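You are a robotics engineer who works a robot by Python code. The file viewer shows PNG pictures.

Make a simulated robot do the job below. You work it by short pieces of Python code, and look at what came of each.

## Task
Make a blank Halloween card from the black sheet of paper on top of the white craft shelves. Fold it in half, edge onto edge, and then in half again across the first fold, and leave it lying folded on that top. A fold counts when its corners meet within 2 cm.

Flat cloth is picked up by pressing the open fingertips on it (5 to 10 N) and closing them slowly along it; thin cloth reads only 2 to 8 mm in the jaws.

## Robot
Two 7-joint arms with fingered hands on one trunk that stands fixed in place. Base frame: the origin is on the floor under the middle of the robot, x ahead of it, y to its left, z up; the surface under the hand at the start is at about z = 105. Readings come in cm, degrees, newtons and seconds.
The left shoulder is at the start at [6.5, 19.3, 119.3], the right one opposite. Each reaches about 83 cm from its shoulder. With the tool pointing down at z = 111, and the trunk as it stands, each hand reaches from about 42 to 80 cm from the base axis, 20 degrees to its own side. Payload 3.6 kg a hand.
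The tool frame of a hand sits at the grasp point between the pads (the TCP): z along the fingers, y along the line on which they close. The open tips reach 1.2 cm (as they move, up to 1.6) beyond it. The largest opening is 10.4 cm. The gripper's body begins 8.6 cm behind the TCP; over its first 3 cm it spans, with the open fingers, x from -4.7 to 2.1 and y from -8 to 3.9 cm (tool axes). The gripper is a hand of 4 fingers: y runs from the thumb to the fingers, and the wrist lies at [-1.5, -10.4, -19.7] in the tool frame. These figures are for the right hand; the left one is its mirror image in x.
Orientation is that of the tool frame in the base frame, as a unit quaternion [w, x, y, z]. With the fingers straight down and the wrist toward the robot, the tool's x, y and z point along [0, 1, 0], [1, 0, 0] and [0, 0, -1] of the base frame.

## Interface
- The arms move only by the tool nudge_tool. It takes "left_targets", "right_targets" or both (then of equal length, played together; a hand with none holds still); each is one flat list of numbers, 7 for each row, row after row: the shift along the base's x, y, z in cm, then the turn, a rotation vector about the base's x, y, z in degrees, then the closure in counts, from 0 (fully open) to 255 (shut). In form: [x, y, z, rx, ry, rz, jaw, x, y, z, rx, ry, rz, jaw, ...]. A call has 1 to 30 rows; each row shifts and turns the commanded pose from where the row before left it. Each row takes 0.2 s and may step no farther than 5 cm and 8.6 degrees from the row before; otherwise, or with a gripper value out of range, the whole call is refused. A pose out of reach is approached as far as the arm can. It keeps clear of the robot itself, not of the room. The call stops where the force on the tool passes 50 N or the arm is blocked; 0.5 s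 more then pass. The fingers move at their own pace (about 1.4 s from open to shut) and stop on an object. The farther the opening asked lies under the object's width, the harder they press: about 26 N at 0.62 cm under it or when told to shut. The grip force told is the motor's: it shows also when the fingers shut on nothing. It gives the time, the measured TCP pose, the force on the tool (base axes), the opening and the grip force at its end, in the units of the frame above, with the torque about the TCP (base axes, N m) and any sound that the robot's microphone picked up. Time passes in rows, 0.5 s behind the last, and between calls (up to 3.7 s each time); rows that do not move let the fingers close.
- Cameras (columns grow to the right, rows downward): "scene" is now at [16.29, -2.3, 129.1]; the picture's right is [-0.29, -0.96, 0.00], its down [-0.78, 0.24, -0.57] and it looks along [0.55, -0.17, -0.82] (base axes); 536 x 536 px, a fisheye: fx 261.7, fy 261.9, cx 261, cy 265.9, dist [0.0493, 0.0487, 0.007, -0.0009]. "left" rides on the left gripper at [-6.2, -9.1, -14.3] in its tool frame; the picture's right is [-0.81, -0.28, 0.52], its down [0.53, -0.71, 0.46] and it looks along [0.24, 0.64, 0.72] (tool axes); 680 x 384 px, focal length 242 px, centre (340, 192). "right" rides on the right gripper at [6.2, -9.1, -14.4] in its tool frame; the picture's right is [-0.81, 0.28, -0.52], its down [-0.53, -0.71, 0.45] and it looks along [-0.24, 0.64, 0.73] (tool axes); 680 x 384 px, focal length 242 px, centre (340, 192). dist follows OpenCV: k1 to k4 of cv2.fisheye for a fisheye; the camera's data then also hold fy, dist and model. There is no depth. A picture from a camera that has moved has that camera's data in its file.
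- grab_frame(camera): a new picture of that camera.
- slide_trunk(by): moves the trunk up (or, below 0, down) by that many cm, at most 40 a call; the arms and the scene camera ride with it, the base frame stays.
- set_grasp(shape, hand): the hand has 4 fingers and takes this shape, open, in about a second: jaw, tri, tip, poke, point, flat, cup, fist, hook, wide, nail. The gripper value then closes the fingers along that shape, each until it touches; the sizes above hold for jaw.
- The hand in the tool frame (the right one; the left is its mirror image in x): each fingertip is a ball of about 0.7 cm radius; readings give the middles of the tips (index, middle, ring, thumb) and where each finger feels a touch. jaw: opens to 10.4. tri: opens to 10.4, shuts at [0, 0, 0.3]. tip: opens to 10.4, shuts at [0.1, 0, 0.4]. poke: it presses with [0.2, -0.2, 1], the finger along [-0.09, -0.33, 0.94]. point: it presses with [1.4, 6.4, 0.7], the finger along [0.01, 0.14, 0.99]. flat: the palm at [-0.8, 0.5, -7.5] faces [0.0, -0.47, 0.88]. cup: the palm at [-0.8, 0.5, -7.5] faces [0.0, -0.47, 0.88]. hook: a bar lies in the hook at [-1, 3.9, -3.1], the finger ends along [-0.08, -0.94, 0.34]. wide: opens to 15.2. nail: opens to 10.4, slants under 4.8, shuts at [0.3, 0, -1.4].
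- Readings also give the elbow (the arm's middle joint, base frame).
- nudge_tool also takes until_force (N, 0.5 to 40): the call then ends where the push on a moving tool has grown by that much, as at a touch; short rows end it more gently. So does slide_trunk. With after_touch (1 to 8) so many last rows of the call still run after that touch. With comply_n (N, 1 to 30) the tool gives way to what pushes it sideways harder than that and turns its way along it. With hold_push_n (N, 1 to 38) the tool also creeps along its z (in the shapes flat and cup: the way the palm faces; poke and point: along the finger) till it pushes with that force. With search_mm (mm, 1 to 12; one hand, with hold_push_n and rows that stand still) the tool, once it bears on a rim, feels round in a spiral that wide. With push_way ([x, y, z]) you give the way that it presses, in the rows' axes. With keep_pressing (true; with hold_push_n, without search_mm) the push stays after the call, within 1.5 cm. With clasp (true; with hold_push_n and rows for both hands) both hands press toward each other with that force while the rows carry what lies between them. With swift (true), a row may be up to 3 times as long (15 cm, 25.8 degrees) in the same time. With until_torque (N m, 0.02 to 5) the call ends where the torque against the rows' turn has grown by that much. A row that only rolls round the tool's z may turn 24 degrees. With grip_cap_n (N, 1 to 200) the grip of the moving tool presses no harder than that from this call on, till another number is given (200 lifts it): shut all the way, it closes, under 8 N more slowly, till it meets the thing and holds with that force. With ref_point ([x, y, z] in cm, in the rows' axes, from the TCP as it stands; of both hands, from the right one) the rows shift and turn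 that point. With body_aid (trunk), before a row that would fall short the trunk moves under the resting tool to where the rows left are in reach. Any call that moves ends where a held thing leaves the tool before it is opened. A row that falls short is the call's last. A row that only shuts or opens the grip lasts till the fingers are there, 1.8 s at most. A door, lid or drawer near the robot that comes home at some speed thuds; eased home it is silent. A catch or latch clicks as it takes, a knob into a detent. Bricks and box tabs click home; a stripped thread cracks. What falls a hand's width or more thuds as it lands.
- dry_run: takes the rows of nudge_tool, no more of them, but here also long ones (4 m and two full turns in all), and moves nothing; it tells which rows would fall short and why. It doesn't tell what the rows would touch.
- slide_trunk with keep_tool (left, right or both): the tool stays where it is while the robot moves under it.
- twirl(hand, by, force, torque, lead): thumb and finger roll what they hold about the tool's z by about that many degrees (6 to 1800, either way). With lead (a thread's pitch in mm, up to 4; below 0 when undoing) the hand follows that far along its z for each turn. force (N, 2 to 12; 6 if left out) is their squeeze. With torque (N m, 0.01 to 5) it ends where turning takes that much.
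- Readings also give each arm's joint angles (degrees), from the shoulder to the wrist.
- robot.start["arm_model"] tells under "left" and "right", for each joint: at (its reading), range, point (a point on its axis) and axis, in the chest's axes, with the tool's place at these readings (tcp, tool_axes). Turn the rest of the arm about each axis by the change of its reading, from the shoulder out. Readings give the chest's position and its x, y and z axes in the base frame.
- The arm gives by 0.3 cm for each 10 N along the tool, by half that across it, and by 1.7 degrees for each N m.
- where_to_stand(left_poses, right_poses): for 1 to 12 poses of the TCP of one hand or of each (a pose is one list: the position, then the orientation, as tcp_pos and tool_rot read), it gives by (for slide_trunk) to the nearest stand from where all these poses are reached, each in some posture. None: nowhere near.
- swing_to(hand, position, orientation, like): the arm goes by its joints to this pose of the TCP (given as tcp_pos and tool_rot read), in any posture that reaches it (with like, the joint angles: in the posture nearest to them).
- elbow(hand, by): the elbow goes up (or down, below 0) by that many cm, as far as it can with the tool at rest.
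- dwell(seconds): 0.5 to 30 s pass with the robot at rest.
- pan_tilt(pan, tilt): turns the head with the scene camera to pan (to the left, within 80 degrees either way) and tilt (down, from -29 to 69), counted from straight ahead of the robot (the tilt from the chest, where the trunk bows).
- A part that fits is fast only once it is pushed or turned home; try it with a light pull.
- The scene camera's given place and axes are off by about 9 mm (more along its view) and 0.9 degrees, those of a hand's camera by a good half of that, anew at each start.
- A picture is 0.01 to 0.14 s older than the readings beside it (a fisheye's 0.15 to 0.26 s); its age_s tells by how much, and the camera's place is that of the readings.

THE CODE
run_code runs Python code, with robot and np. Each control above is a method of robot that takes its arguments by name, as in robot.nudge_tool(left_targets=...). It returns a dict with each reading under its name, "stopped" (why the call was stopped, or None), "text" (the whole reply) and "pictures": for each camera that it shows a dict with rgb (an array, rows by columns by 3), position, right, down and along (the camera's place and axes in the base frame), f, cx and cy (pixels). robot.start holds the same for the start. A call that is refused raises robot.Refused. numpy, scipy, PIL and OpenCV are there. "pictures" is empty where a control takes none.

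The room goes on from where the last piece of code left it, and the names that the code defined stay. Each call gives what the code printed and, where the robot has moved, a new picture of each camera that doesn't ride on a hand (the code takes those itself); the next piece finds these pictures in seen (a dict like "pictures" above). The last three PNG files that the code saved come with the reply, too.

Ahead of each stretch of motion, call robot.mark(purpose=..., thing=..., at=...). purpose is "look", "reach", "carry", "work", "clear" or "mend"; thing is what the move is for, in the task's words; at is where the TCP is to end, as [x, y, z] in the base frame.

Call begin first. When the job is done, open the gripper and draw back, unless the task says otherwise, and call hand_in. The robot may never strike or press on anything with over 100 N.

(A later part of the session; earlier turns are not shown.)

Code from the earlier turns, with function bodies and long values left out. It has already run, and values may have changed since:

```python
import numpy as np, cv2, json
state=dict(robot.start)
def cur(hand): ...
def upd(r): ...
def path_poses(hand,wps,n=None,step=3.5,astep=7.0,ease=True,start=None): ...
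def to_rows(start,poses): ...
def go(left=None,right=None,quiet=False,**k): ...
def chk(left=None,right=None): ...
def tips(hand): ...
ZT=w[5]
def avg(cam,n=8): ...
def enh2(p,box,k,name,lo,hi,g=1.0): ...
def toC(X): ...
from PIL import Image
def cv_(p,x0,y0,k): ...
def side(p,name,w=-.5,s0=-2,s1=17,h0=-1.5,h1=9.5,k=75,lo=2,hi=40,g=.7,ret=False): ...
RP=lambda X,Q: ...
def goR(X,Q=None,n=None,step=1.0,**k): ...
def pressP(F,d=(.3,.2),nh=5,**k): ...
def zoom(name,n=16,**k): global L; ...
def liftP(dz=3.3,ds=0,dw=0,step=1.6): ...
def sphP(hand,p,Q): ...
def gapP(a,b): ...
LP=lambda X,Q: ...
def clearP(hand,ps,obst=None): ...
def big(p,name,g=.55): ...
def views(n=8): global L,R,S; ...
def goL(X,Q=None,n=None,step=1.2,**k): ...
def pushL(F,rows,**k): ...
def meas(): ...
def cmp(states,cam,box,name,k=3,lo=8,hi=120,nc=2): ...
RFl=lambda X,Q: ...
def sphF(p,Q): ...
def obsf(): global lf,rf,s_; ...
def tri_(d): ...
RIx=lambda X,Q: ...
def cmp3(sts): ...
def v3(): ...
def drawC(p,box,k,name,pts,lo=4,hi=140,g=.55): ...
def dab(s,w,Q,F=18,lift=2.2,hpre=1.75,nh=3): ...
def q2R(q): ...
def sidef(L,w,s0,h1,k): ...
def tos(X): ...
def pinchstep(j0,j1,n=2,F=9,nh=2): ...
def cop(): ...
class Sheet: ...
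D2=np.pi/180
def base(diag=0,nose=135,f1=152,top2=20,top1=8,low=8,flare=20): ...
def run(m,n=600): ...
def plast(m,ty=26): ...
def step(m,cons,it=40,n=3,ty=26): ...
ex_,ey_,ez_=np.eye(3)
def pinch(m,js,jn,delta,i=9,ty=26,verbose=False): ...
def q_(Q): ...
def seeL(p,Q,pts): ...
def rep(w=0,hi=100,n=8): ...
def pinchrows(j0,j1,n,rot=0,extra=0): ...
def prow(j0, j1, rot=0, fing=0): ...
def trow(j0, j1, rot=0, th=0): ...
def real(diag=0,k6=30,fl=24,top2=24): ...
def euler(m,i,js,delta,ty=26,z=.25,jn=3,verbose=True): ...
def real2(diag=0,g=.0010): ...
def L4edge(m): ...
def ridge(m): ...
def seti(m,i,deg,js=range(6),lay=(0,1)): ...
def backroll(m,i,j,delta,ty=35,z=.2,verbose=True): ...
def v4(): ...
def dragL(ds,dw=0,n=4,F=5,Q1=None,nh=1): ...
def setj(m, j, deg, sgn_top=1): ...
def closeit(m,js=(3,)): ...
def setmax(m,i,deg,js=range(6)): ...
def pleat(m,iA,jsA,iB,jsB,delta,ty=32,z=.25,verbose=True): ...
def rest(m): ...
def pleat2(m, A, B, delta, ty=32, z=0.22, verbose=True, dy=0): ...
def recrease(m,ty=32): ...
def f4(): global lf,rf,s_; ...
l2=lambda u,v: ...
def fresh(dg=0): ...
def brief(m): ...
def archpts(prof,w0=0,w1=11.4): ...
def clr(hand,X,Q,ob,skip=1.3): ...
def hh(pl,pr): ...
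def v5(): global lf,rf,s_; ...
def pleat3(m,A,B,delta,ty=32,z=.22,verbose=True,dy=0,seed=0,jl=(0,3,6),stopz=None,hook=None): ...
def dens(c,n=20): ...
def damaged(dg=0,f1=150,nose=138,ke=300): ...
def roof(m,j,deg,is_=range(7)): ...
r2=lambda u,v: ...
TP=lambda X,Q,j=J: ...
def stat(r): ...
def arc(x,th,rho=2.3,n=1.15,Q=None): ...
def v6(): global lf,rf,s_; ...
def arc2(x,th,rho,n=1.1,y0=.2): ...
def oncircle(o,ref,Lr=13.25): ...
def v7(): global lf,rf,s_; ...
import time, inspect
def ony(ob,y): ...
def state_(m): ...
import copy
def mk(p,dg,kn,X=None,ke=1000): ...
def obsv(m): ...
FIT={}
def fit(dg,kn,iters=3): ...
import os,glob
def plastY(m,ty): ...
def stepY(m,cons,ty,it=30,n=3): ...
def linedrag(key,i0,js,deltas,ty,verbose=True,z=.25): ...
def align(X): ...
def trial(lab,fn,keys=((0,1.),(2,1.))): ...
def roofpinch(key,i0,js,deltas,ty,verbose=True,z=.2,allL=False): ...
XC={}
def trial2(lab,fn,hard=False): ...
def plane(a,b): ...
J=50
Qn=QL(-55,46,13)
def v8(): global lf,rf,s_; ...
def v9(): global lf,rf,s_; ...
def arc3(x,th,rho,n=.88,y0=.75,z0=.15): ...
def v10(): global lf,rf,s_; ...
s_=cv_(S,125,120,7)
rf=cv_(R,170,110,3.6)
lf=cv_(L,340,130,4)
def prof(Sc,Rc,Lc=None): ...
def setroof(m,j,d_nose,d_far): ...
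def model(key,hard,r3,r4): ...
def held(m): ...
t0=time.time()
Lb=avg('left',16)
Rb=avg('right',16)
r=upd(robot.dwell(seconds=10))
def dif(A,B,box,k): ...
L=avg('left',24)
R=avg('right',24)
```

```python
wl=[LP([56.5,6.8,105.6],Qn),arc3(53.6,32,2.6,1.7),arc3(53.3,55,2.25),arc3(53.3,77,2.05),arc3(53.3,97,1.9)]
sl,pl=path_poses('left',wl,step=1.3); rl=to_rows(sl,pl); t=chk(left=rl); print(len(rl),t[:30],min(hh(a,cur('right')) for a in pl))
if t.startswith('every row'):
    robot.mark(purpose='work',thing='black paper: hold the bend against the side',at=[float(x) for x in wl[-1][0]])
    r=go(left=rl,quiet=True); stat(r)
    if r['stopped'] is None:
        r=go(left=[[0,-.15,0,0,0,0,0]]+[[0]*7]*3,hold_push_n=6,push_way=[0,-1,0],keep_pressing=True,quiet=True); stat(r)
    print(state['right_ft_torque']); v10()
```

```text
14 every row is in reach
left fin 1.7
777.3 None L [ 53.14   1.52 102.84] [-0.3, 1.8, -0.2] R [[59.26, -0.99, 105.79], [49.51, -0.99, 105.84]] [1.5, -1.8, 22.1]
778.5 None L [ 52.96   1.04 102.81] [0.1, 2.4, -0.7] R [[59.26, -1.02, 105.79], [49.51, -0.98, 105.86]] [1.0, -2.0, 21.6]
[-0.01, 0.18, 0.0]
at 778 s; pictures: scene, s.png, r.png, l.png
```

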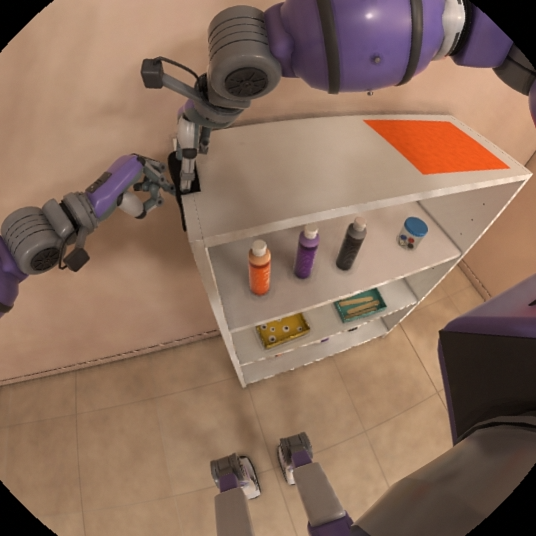

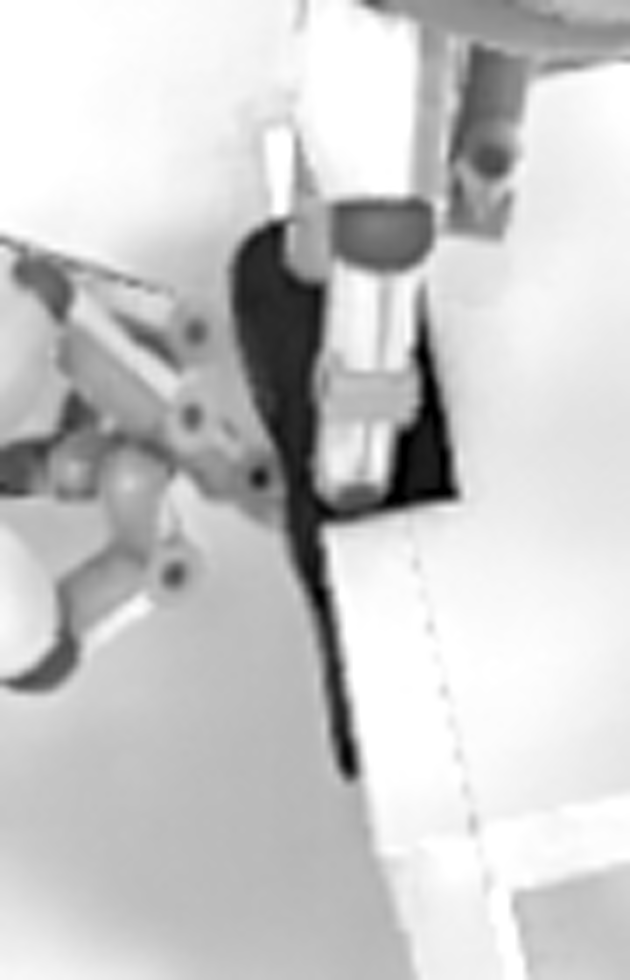

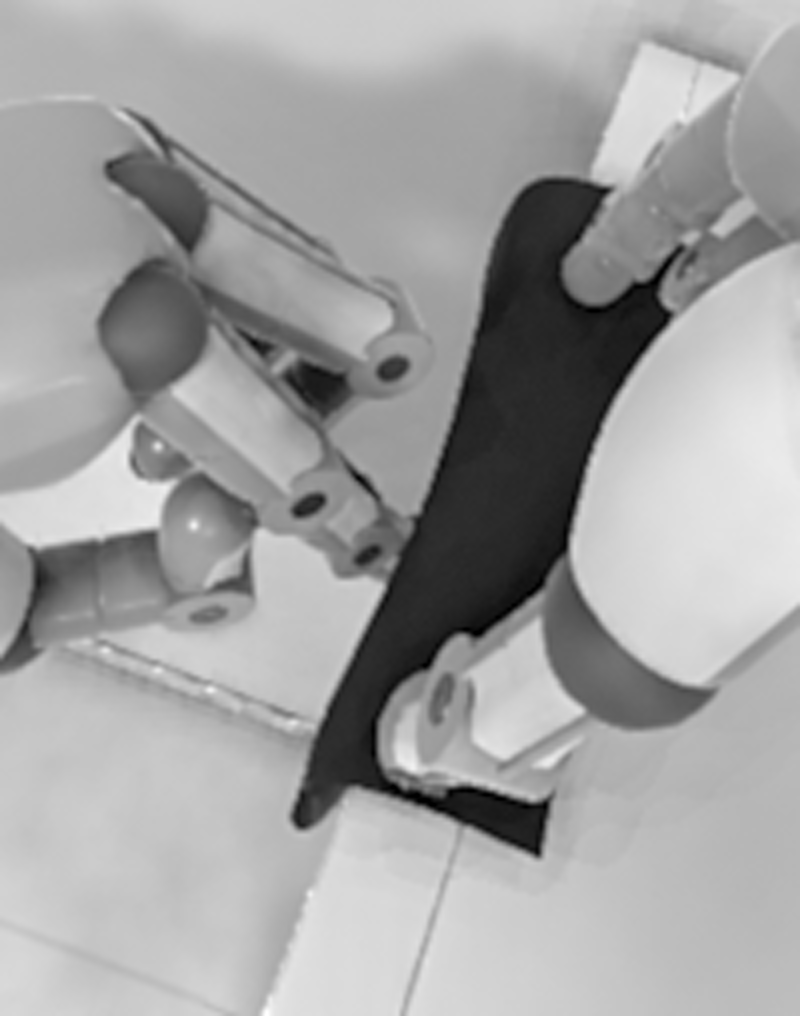

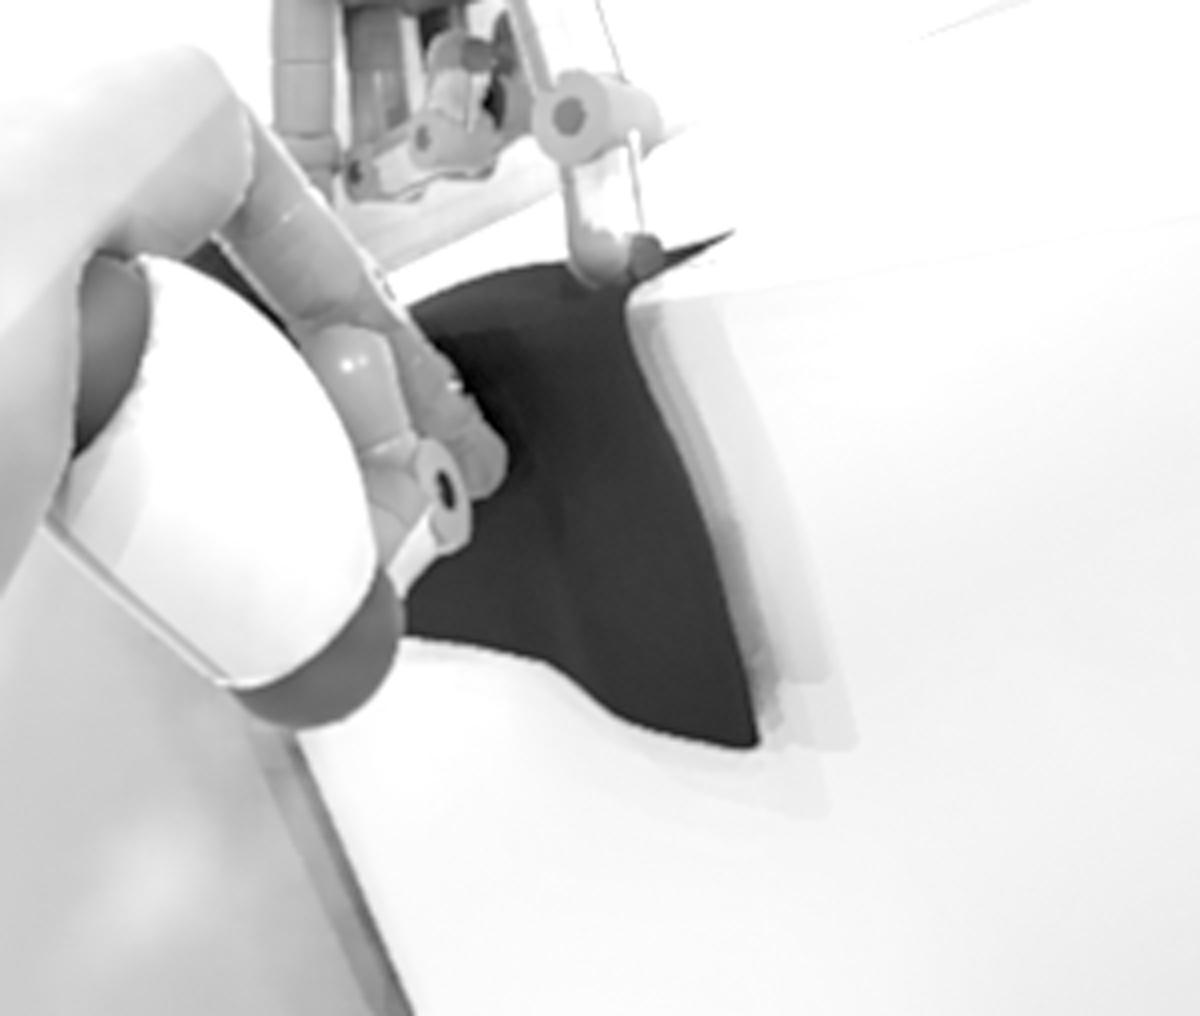

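```python
Rb=avg('right',12); Sb=avg('scene',12)
r=upd(robot.dwell(seconds=15)); stat(r); print(state['left_mean force'])
R=avg('right',12); S=avg('scene',12)
Image.fromarray(dif(Rb,R,(250,150,380,360),5)).save('r.png'); Image.fromarray(dif(Sb,S,(150,135,215,245),8)).save('s.png')
```

```text
793.5 None L [ 52.65   0.83 102.64] [3.2, 6.2, 2.8] R [[59.31, -0.97, 105.74], [49.5, -0.93, 105.86]] [1.3, -2.4, 20.9]
[0.91, 5.53, 1.13]
at 793 s; pictures: scene, r.png, s.png
```

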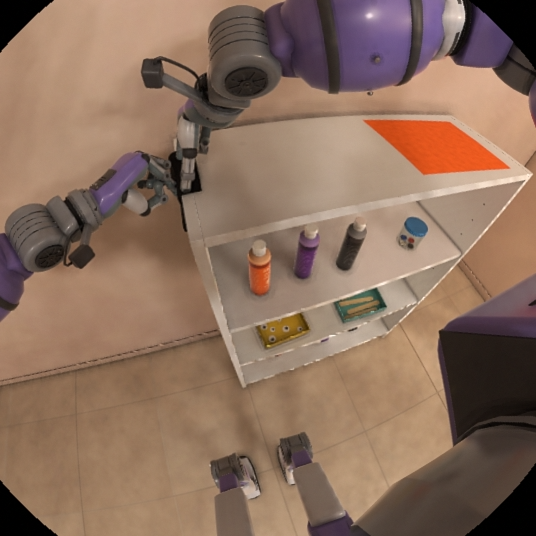

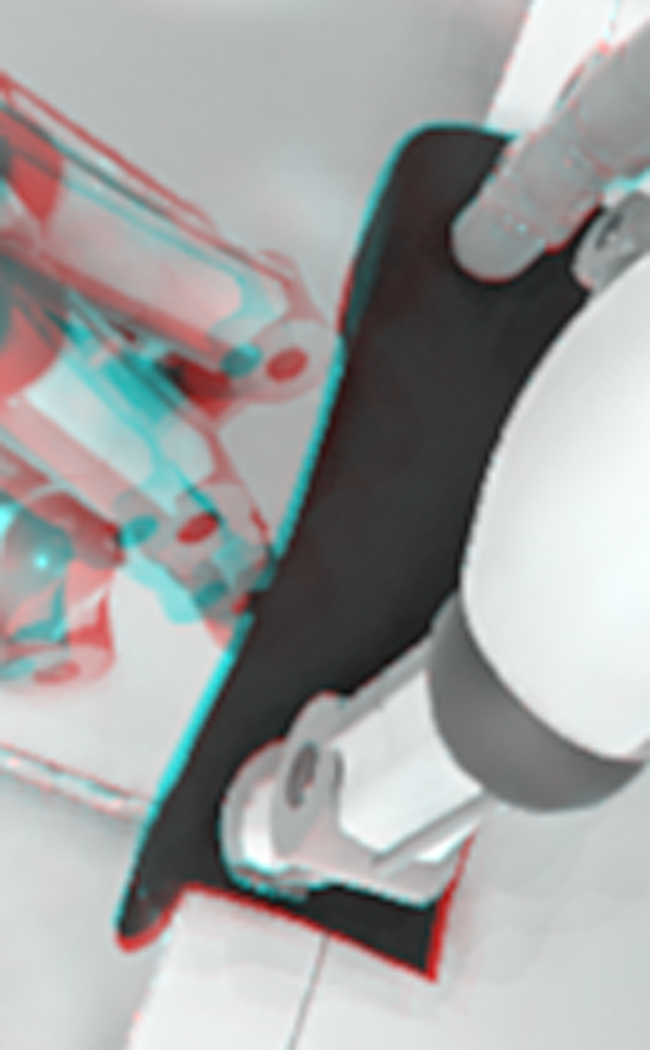

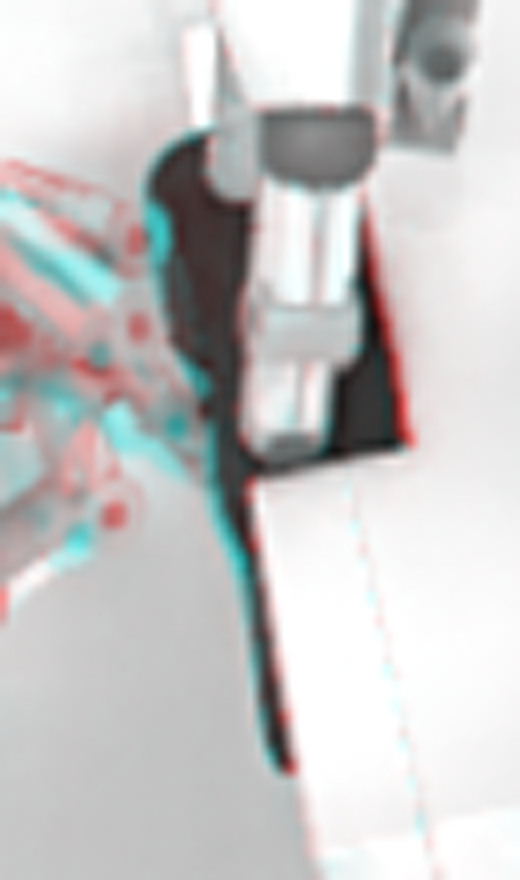

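```python
p,Qc=cur('left')
robot.mark(purpose='work',thing='black paper: hold the bend against the side',at=[float(x) for x in p+[6.6,0,.25]])
r=go(left=[[.5,.1,.1,0,0,0,0]]*3+[[.68,0,0,0,0,0,0]]*8+[[0]*7],hold_push_n=4.5,push_way=[0,-1,0],keep_pressing=True,quiet=True); stat(r)
if r['stopped'] is None and abs(state['left_contact_force'][0])<8:
    r=upd(robot.dwell(seconds=10)); stat(r)
v10()
```

```text
796.2 None L [ 59.16   0.75 102.81] [-3.9, 5.9, 0.2] R [[59.42, -0.99, 105.77], [49.35, -0.78, 105.88]] [2.1, -3.0, 21.5]
806.2 None L [ 59.35   1.   103.  ] [0.4, 3.4, -0.5] R [[59.31, -0.96, 105.81], [49.4, -0.91, 105.88]] [0.1, -2.9, 21.0]
at 806 s; pictures: scene, s.png, r.png, l.png
```

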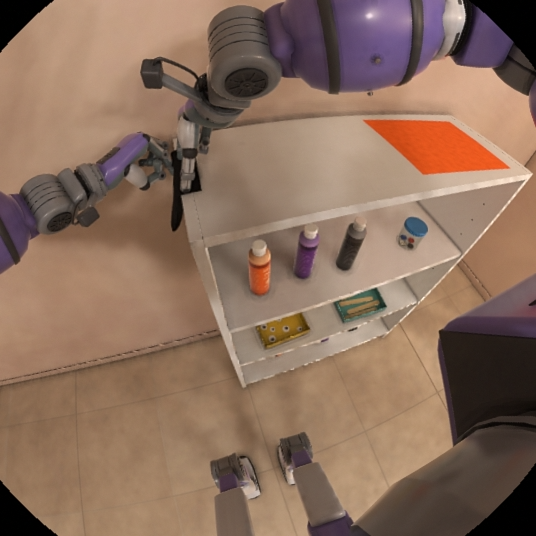

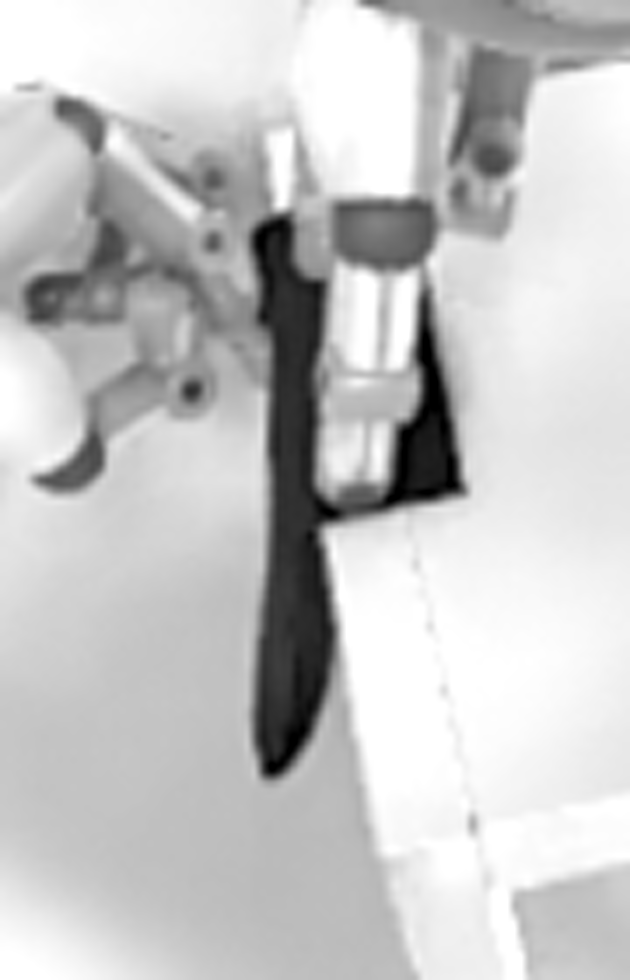

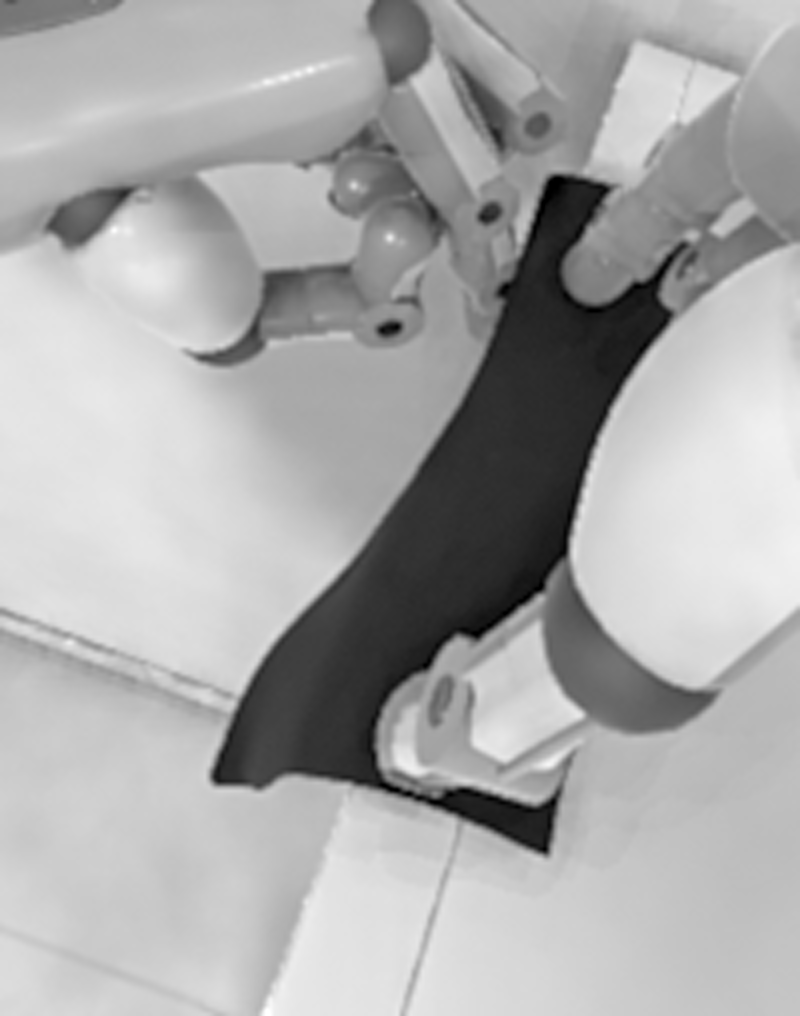

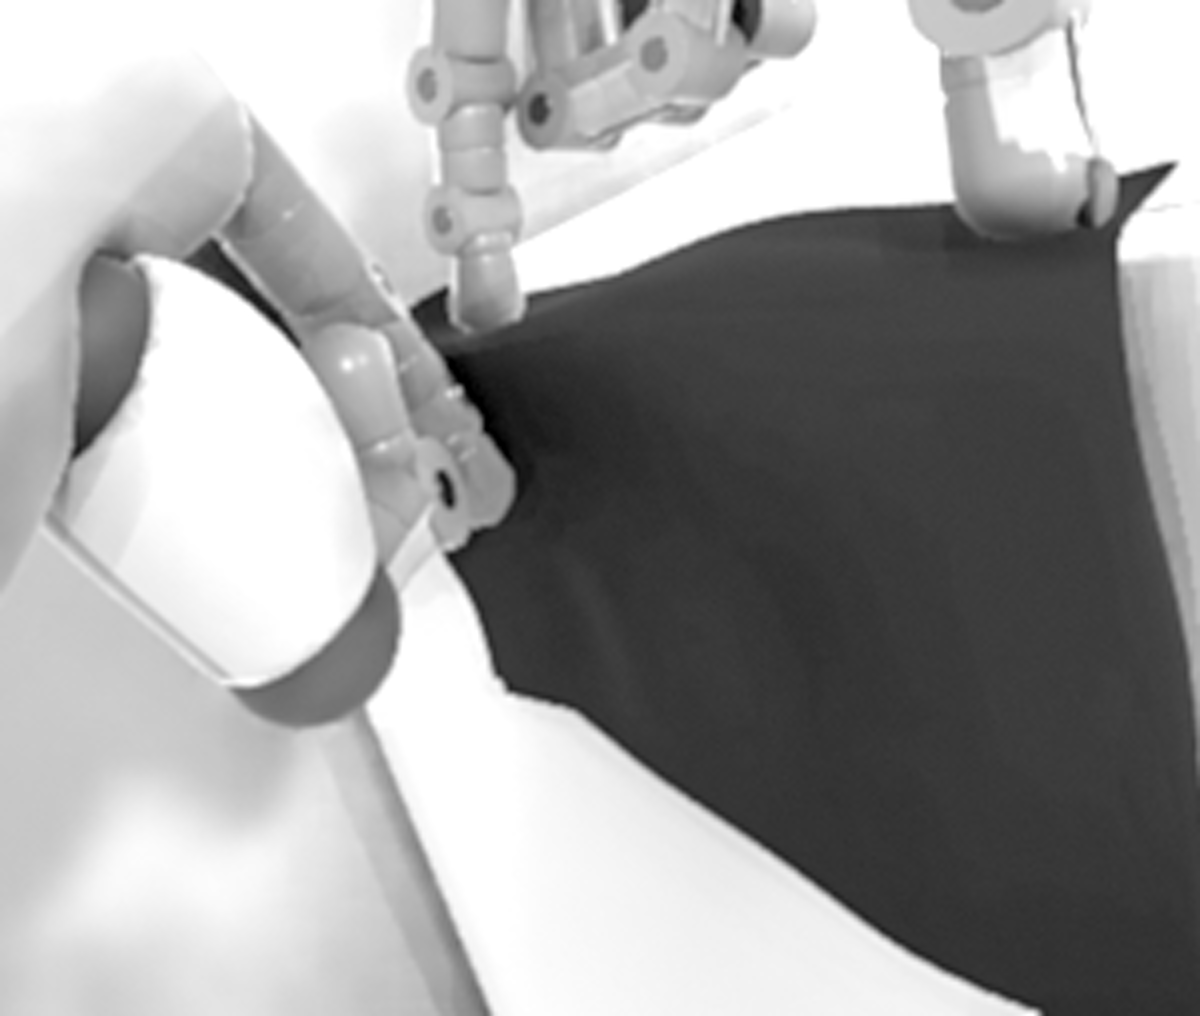

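```python
x=tips('left')[0]
wl=[LP([x[0]+.1,3.2,103.3],Qn),LP([x[0]+.5,6.5,104.2],Qn),LP([60.8,10.5,105.0],Qn)]
sl,pl=path_poses('left',wl,step=1.5); rl=to_rows(sl,pl); t=chk(left=rl); print(len(rl),t[:30])
if t.startswith('every row'):
    robot.mark(purpose='clear',thing='black paper',at=[float(v) for v in wl[-1][0]])
    r=go(left=rl,quiet=True); stat(r)
def v11():
    global s_,lf,rf
    views(10); enh2(S,(125,120,225,260),7,'s.png',6,130,.65); enh2(R,(170,110,400,384),3.6,'r.png',3,150,.6); enh2(L,(340,130,680,384),4,'l.png',2,110,.6)
    s_=cv_(S,125,120,7); rf=cv_(R,170,110,3.6); lf=cv_(L,340,130,4)
v11()
```

```text
10 every row is in reach
left fin
808.6 None L [ 60.89  10.28 105.09] [0.0, -0.2, 0.3] R [[59.3, -0.87, 105.75], [49.46, -0.9, 105.82]] [-0.6, -1.8, 21.9]
at 809 s; pictures: scene, s.png, r.png, l.png
```

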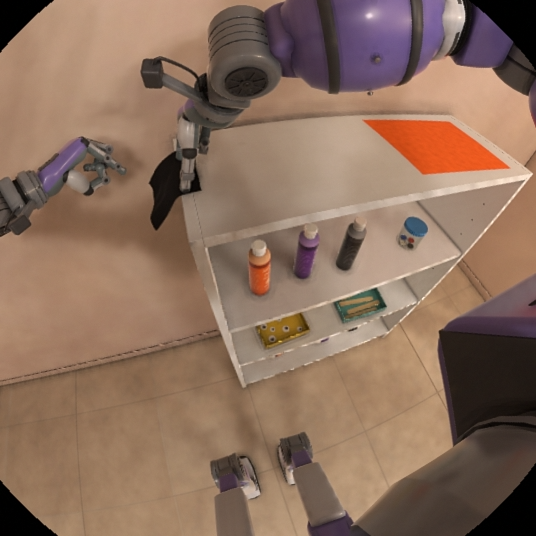

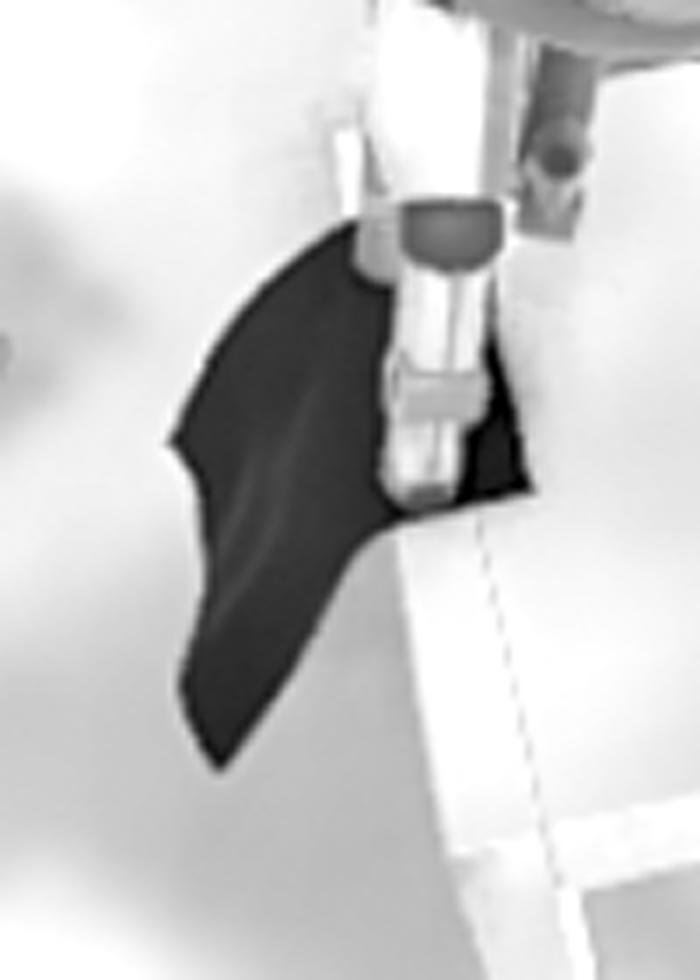

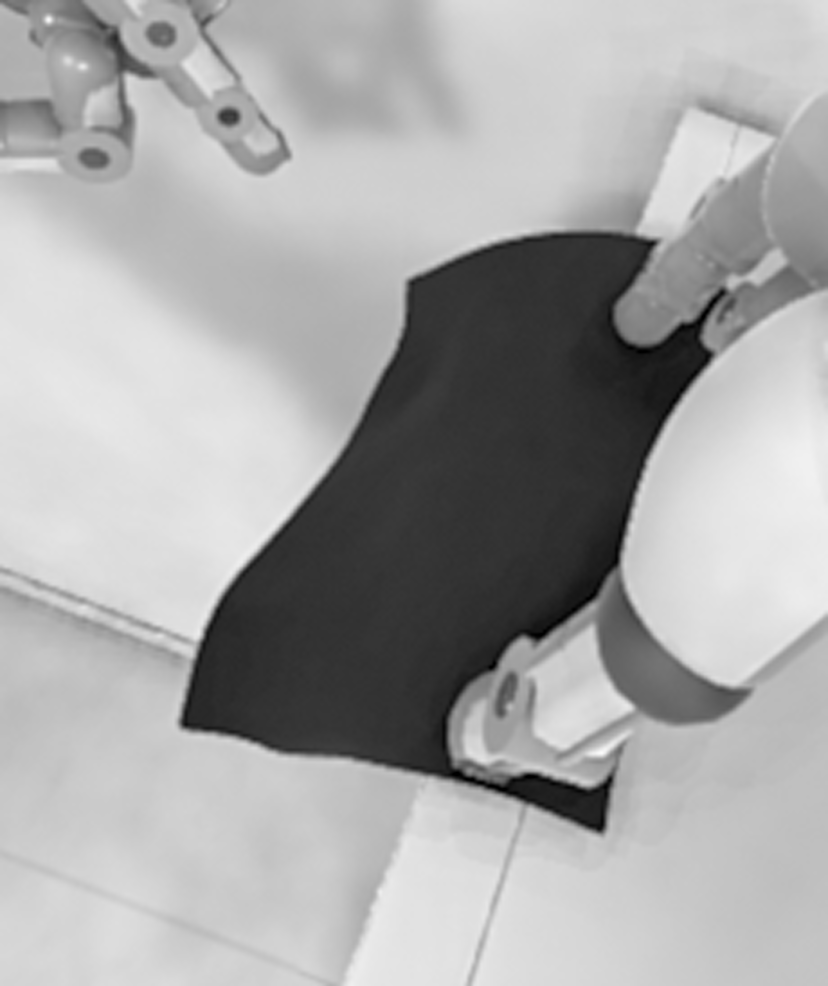

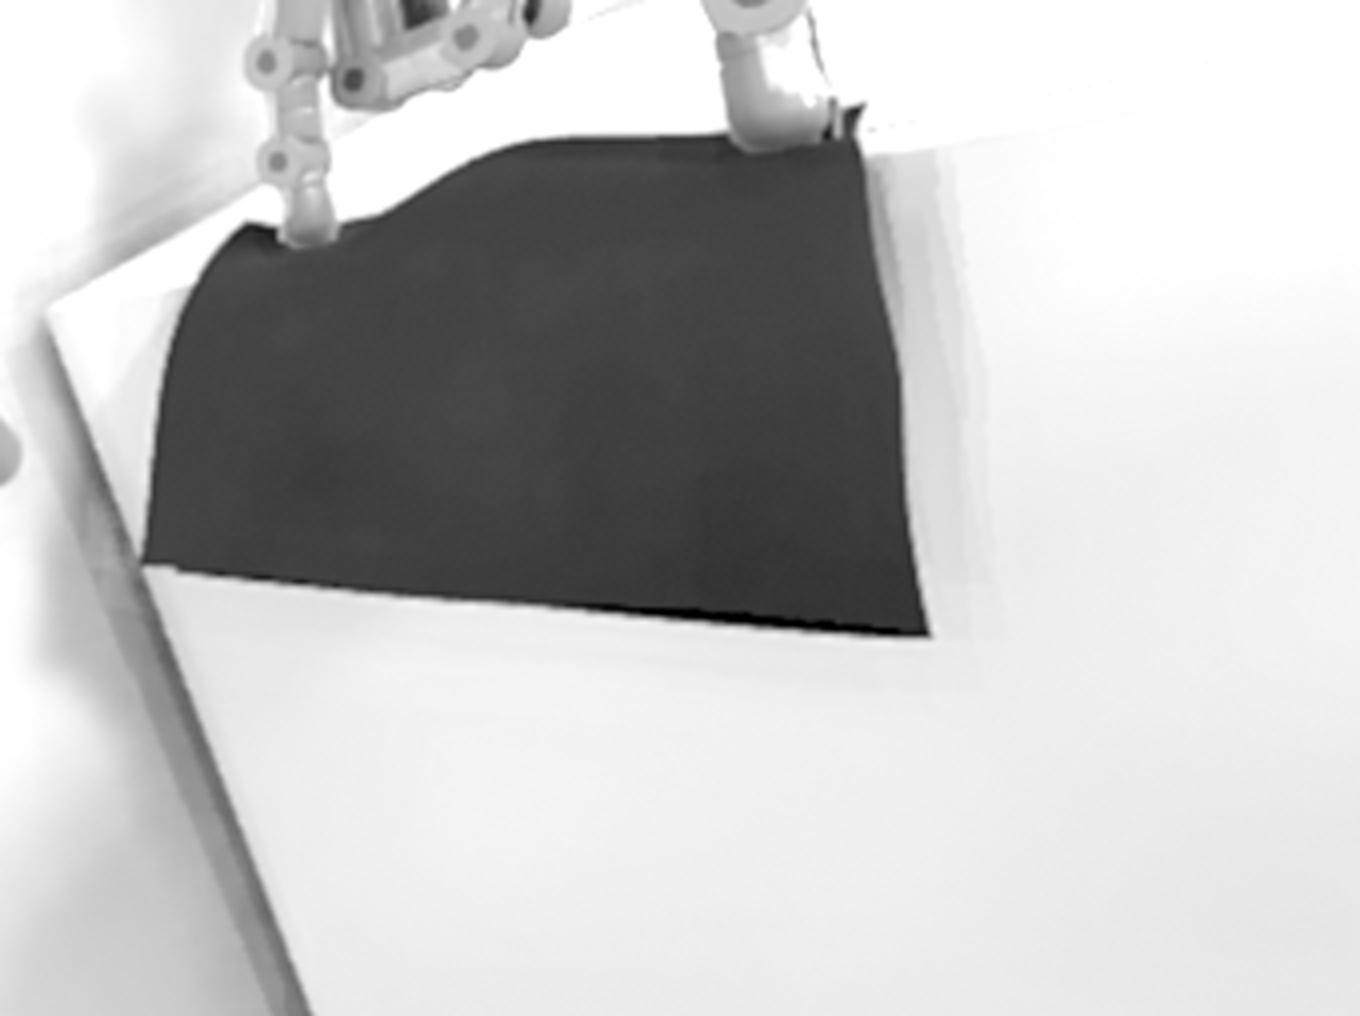

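```python
tri_({'c4':(s_(166,443),rf(407,282),lf(143,563)),'nl':(s_(220,775),rf(179,725),lf(932,637)),'nr':(s_(537,491),rf(604,833),lf(866,102))})
prof([(220,775),(265,715),(305,650),(335,590),(362,548),(395,523),(470,505)],[(179,725),(230,733),(280,750),(340,757),(390,767),(430,775),(500,793),(604,833)])
print()
prof([(166,443),(200,380),(235,322),(275,275),(320,240),(355,220)],[(407,282),(460,256),(510,239),(570,232),(620,234),(655,240)])
print([(ony(lf(540,138),y)-[0,0,ZT]).round(2).tolist() for y in (-3,-1,.7)])
print(state['right_fingertips'],state['right_ft_torque'])
```

```text
c4 [ 61.86   6.46 100.11] [  0.87 -11.75  -4.66] [0.02, 0.1, 0.08]
nl [48.58  5.66 99.44] [ 14.07 -10.1   -5.33] [0.11, 0.12, 0.09]
nr [ 48.61  -3.2  105.09] [13.47 -1.25  0.32] [0.02, 0.11, 0.09]
(220, 775) [189. 727.] [48.58  5.57 -5.4 ] [0.0, 0.0]
(265, 715) [243. 738.] [48.54  4.03 -3.92] [0.01, 0.01]
(305, 650) [296. 752.] [48.38  2.62 -2.22] [0.01, 0.01]
(335, 590) [343. 758.] [48.35  1.56 -0.77] [0.01, 0.01]
(362, 548) [387. 766.] [48.3   0.71  0.19] [0.0, 0.0]
(395, 523) [430. 775.] [48.35 -0.08  0.59] [0.02, 0.02]
(470, 505) [528. 804.] [48.48 -1.76  0.49] [0.02, 0.02]

(166, 443) [407. 282.] [61.68  6.4  -4.54] [0.04, 0.04]
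(200, 380) [453. 259.] [61.84  4.98 -2.91] [0.01, 0.01]
(235, 322) [503. 241.] [61.96  3.58 -1.48] [0.0, 0.0]
(275, 275) [554. 234.] [61.82  2.16 -0.29] [0.0, 0.0]
(320, 240) [607. 233.] [61.85  0.76  0.4 ] [0.0, 0.0]
(355, 220) [646. 238.] [61.83 -0.28  0.76] [0.0, 0.0]
[[54.29, -3.0, 1.2], [53.62, -1.0, 1.54], [53.05, 0.7, 1.83]]
[[0.04, 4.91, 0.38], [-0.91, -0.38, -4.69], [-2.48, -0.66, -5.5], [0.02, -4.93, 0.34]] [0.02, 0.31, 0.01]
at 809 s; pictures: none, as the robot has not moved
```

```python
p,Qc=cur('right')
robot.mark(purpose='carry',thing='black paper: back onto the top',at=[float(x) for x in p+[0,-12.6,.8]])
rows=[[0,0,.2,0,0,0,J],[0,-.15,.15,0,0,0,J],[0,-.4,0,0,0,0,J],[0,-.55,.05,0,0,0,J],[0,-.6,.08,0,0,0,J]]
r=go(right=rows,hold_push_n=7,push_way=[0,0,-1],keep_pressing=True,quiet=True); stat(r); print(state['right_ft_torque']); v11()
```

```text
810.1 None L [ 60.86  10.32 104.95] [-0.4, 0.5, -1.2] R [[58.98, -2.54, 105.85], [49.79, -2.5, 106.03]] [0.4, 2.0, 4.6]
[-0.01, -0.02, -0.01]
at 810 s; pictures: scene, s.png, r.png, l.png
```

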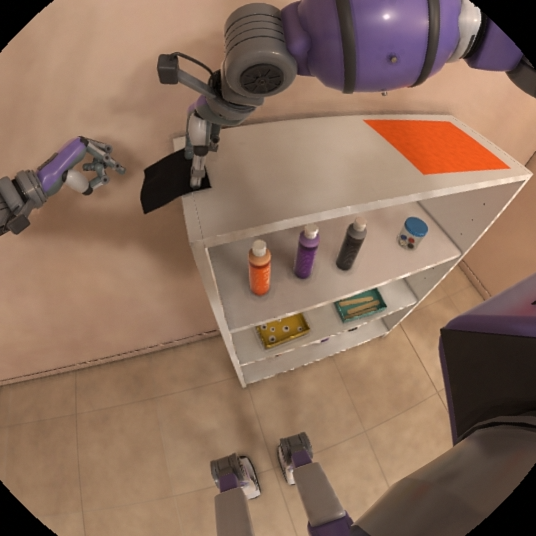

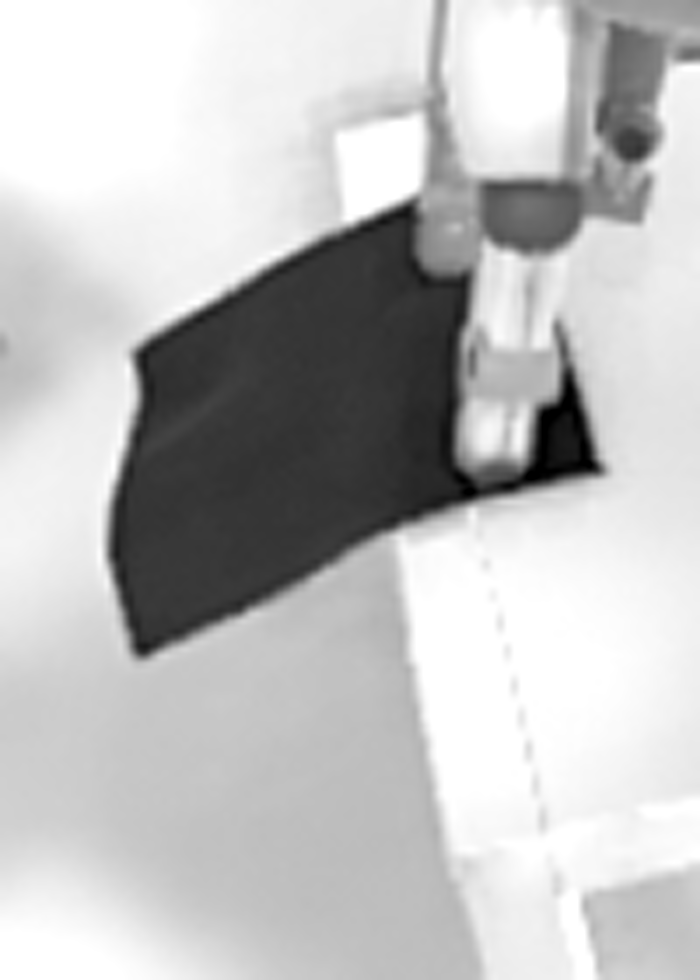

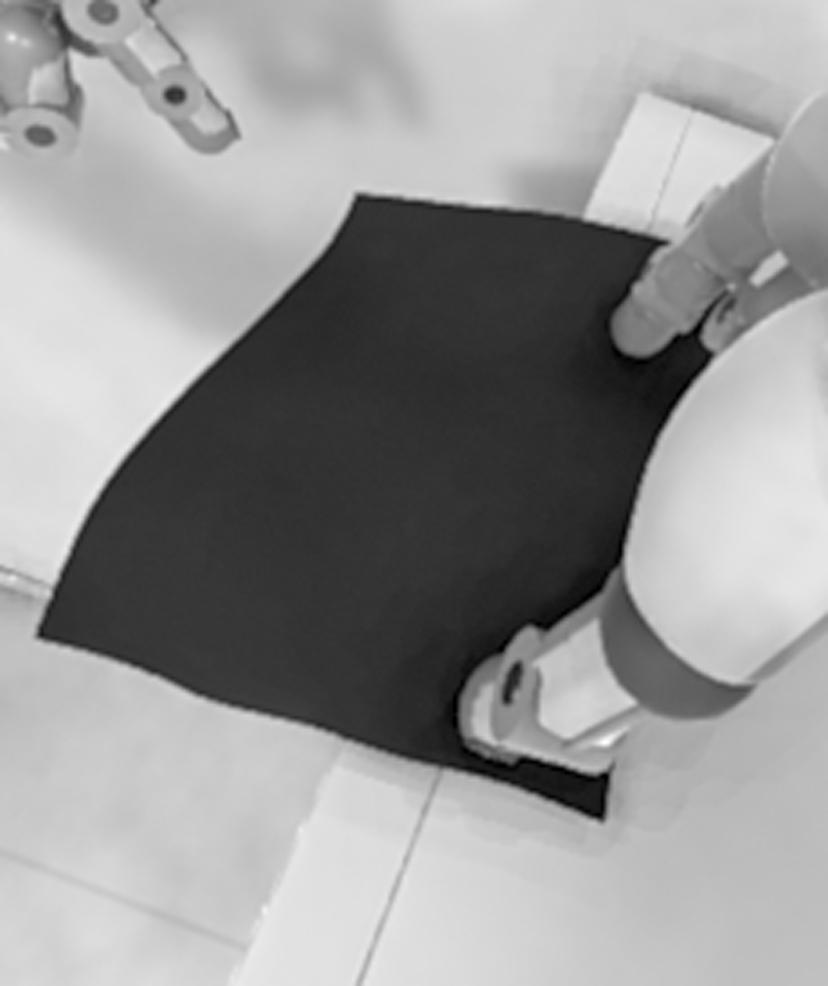

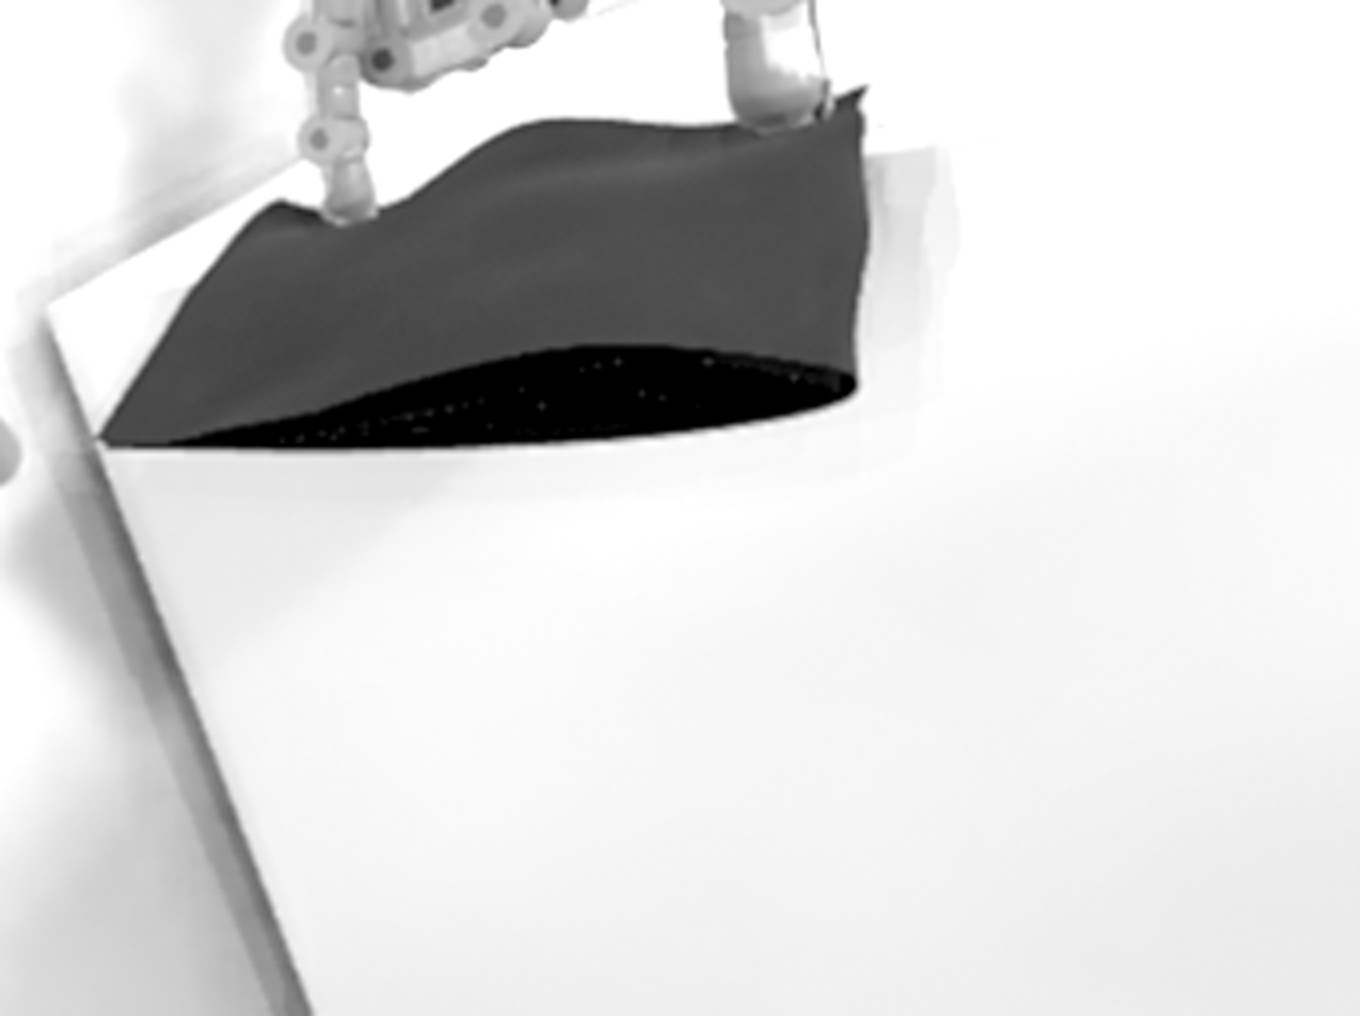

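```python
tri_({'c4':(s_(132,354),rf(356,193),lf(94,441)),'nl':(s_(136,660),rf(36,636),lf(858,385)),'nr':(s_(607,474),rf(606,822),lf(869,85))})
prof([(136,660),(220,625),(290,588),(350,548),(400,523),(450,501),(500,489),(550,479)],[(36,636),(120,660),(200,695),(300,722),(345,740),(410,761),(470,774),(540,793),(606,822)])
print()
prof([(132,354),(200,311),(260,273),(320,240),(370,218),(415,198)],[(356,193),(450,202),(530,210),(585,219),(665,240)])
print([(ony(lf(560,119),y)-[0,0,ZT]).round(2).tolist() for y in (-4.7,-2.8,-1)])
print(state['text'])
```

```text
c4 [ 61.95   6.55 103.23] [  0.79 -11.85  -1.55] [0.08, 0.03, 0.11]
nl [ 48.58   6.32 103.48] [ 14.11 -10.75  -1.29] [0.09, 0.08, 0.12]
nr [ 48.79  -4.76 105.09] [13.19  0.29  0.32] [0.04, 0.09, 0.11]
(136, 660) [ 42. 638.] [48.53  6.28 -1.36] [0.01, 0.01]
(220, 625) [141. 669.] [48.59  4.23 -1.07] [0.02, 0.02]
(290, 588) [220. 700.] [48.47  2.48 -0.49] [0.02, 0.02]
(350, 548) [293. 720.] [48.48  0.99  0.16] [0.01, 0.01]
(400, 523) [354. 743.] [48.42 -0.19  0.53] [0.01, 0.01]
(450, 501) [414. 762.] [48.43 -1.31  0.78] [0.01, 0.01]
(500, 489) [479. 777.] [48.59 -2.42  0.66] [0.01, 0.01]
(550, 479) [540. 793.] [48.71 -3.51  0.54] [0.01, 0.01]

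(132, 354) [356. 193.] [61.99  6.57 -1.65] [0.02, 0.02]
(200, 311) [425. 200.] [61.99  4.43 -0.89] [0.02, 0.02]
(260, 273) [487. 206.] [61.95  2.58 -0.19] [0.03, 0.03]
(320, 240) [552. 214.] [62.08  0.8   0.28] [0.0, 0.0]
(370, 218) [601. 223.] [62.06 -0.6   0.59] [0.03, 0.03]
(415, 198) [649. 236.] [61.86 -1.92  0.99] [0.0, 0.0]
[[54.44, -4.7, 1.26], [53.84, -2.8, 1.56], [53.28, -1.0, 1.85]]
time: 810.1
left_tcp_pos: [60.83, 10.63, 104.99]
left_tool_rot: [0.399, 0.86, 0.317, 0.018]
left_contact_force: [-0.4, 0.5, -1.2]
left_ft_torque: [0.02, 0.03, 0.03]
left_finger_gap: 0.0
left_grip_force: 0.0
left_shape: poke
left_fingertips: [[-0.14, 0.14, 0.25], [0.83, -0.29, -4.66], [2.46, -0.65, -5.53], [-0.59, -0.36, -4.04]]
left_joint angles: [128.6, 52.1, -123.6, 90.5, -137.6, -26.9, -117.3]
left_elbow: [27.34, 42.35, 122.04]
right_tcp_pos: [54.41, -2.65, 106.32]
right_tool_rot: [-0.125, 0.698, 0.695, 0.123]
right_contact_force: [0.4, 2.0, 4.6]
right_still pressing with: 7
right_ft_torque: [-0.01, -0.02, -0.01]
right_finger_gap: 8.3
right_grip_force: 0.1
right_shape: tip
right_fingertips: [[-0.04, 4.57, 0.47], [-0.91, -0.38, -4.69], [-2.48, -0.66, -5.5], [0.02, -4.62, 0.33]]
right_joint angles: [-34.4, 143.8, 63.4, 111.2, 72.8, -47.8, 92.4]
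right_elbow: [30.75, -35.63, 131.03]
right joints allow a turn about the tool's z of: [20.0, -30.0]
trunk travel left (down, up): [-42.2, 11.4]
chest position: [4.77, 0.1, 119.91]
chest axes: [[0.8969, -0.0001, -0.4422], [0.0, 1.0, -0.0002], [0.4422, 0.0002, 0.8969]]
head pan, tilt: [-16.8, 54.9]
at 810 s; pictures: none, as the robot has not moved
```

```python
J=37
ds=np.array([0,.15,.6,1.4,2.5,3.8,5.2,6.7,8.2,9.5,10.5,11.0]); hc=np.interp(ds,[0,.6,1.5,3.5,6,12],[0,.15,.3,.45,.6,.6])
rows=[[0,-a,b,0,0,0,J] for a,b in zip(np.diff(ds),np.diff(hc))]
r=go(right=rows,hold_push_n=3.5,push_way=[0,0,-1],quiet=True); stat(r); print(state['right_fingertips'],state['right_finger_gap'])
def v12():
    global s_,lf,rf
    views(10); enh2(S,(165,110,295,210),8,'s.png',6,110,.65); enh2(R,(120,60,450,384),3,'r.png',3,110,.6); enh2(L,(380,90,600,200),6,'l.png',2,80,.6)
    s_=cv_(S,165,110,8); rf=cv_(R,120,60,3); lf=cv_(L,380,90,6)
v12()
```

```text
812.7 None L [ 60.88  10.3  104.91] [-0.1, -1.1, -0.2] R [[59.52, -13.6, 105.8], [49.38, -13.56, 105.9]] [0.3, 0.1, 3.7]
[[0.04, 5.12, 0.38], [-0.89, -0.38, -5.01], [-2.55, -0.72, -5.79], [0.08, -5.02, 0.34]] 8.57
at 813 s; pictures: scene, s.png, r.png, l.png
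```

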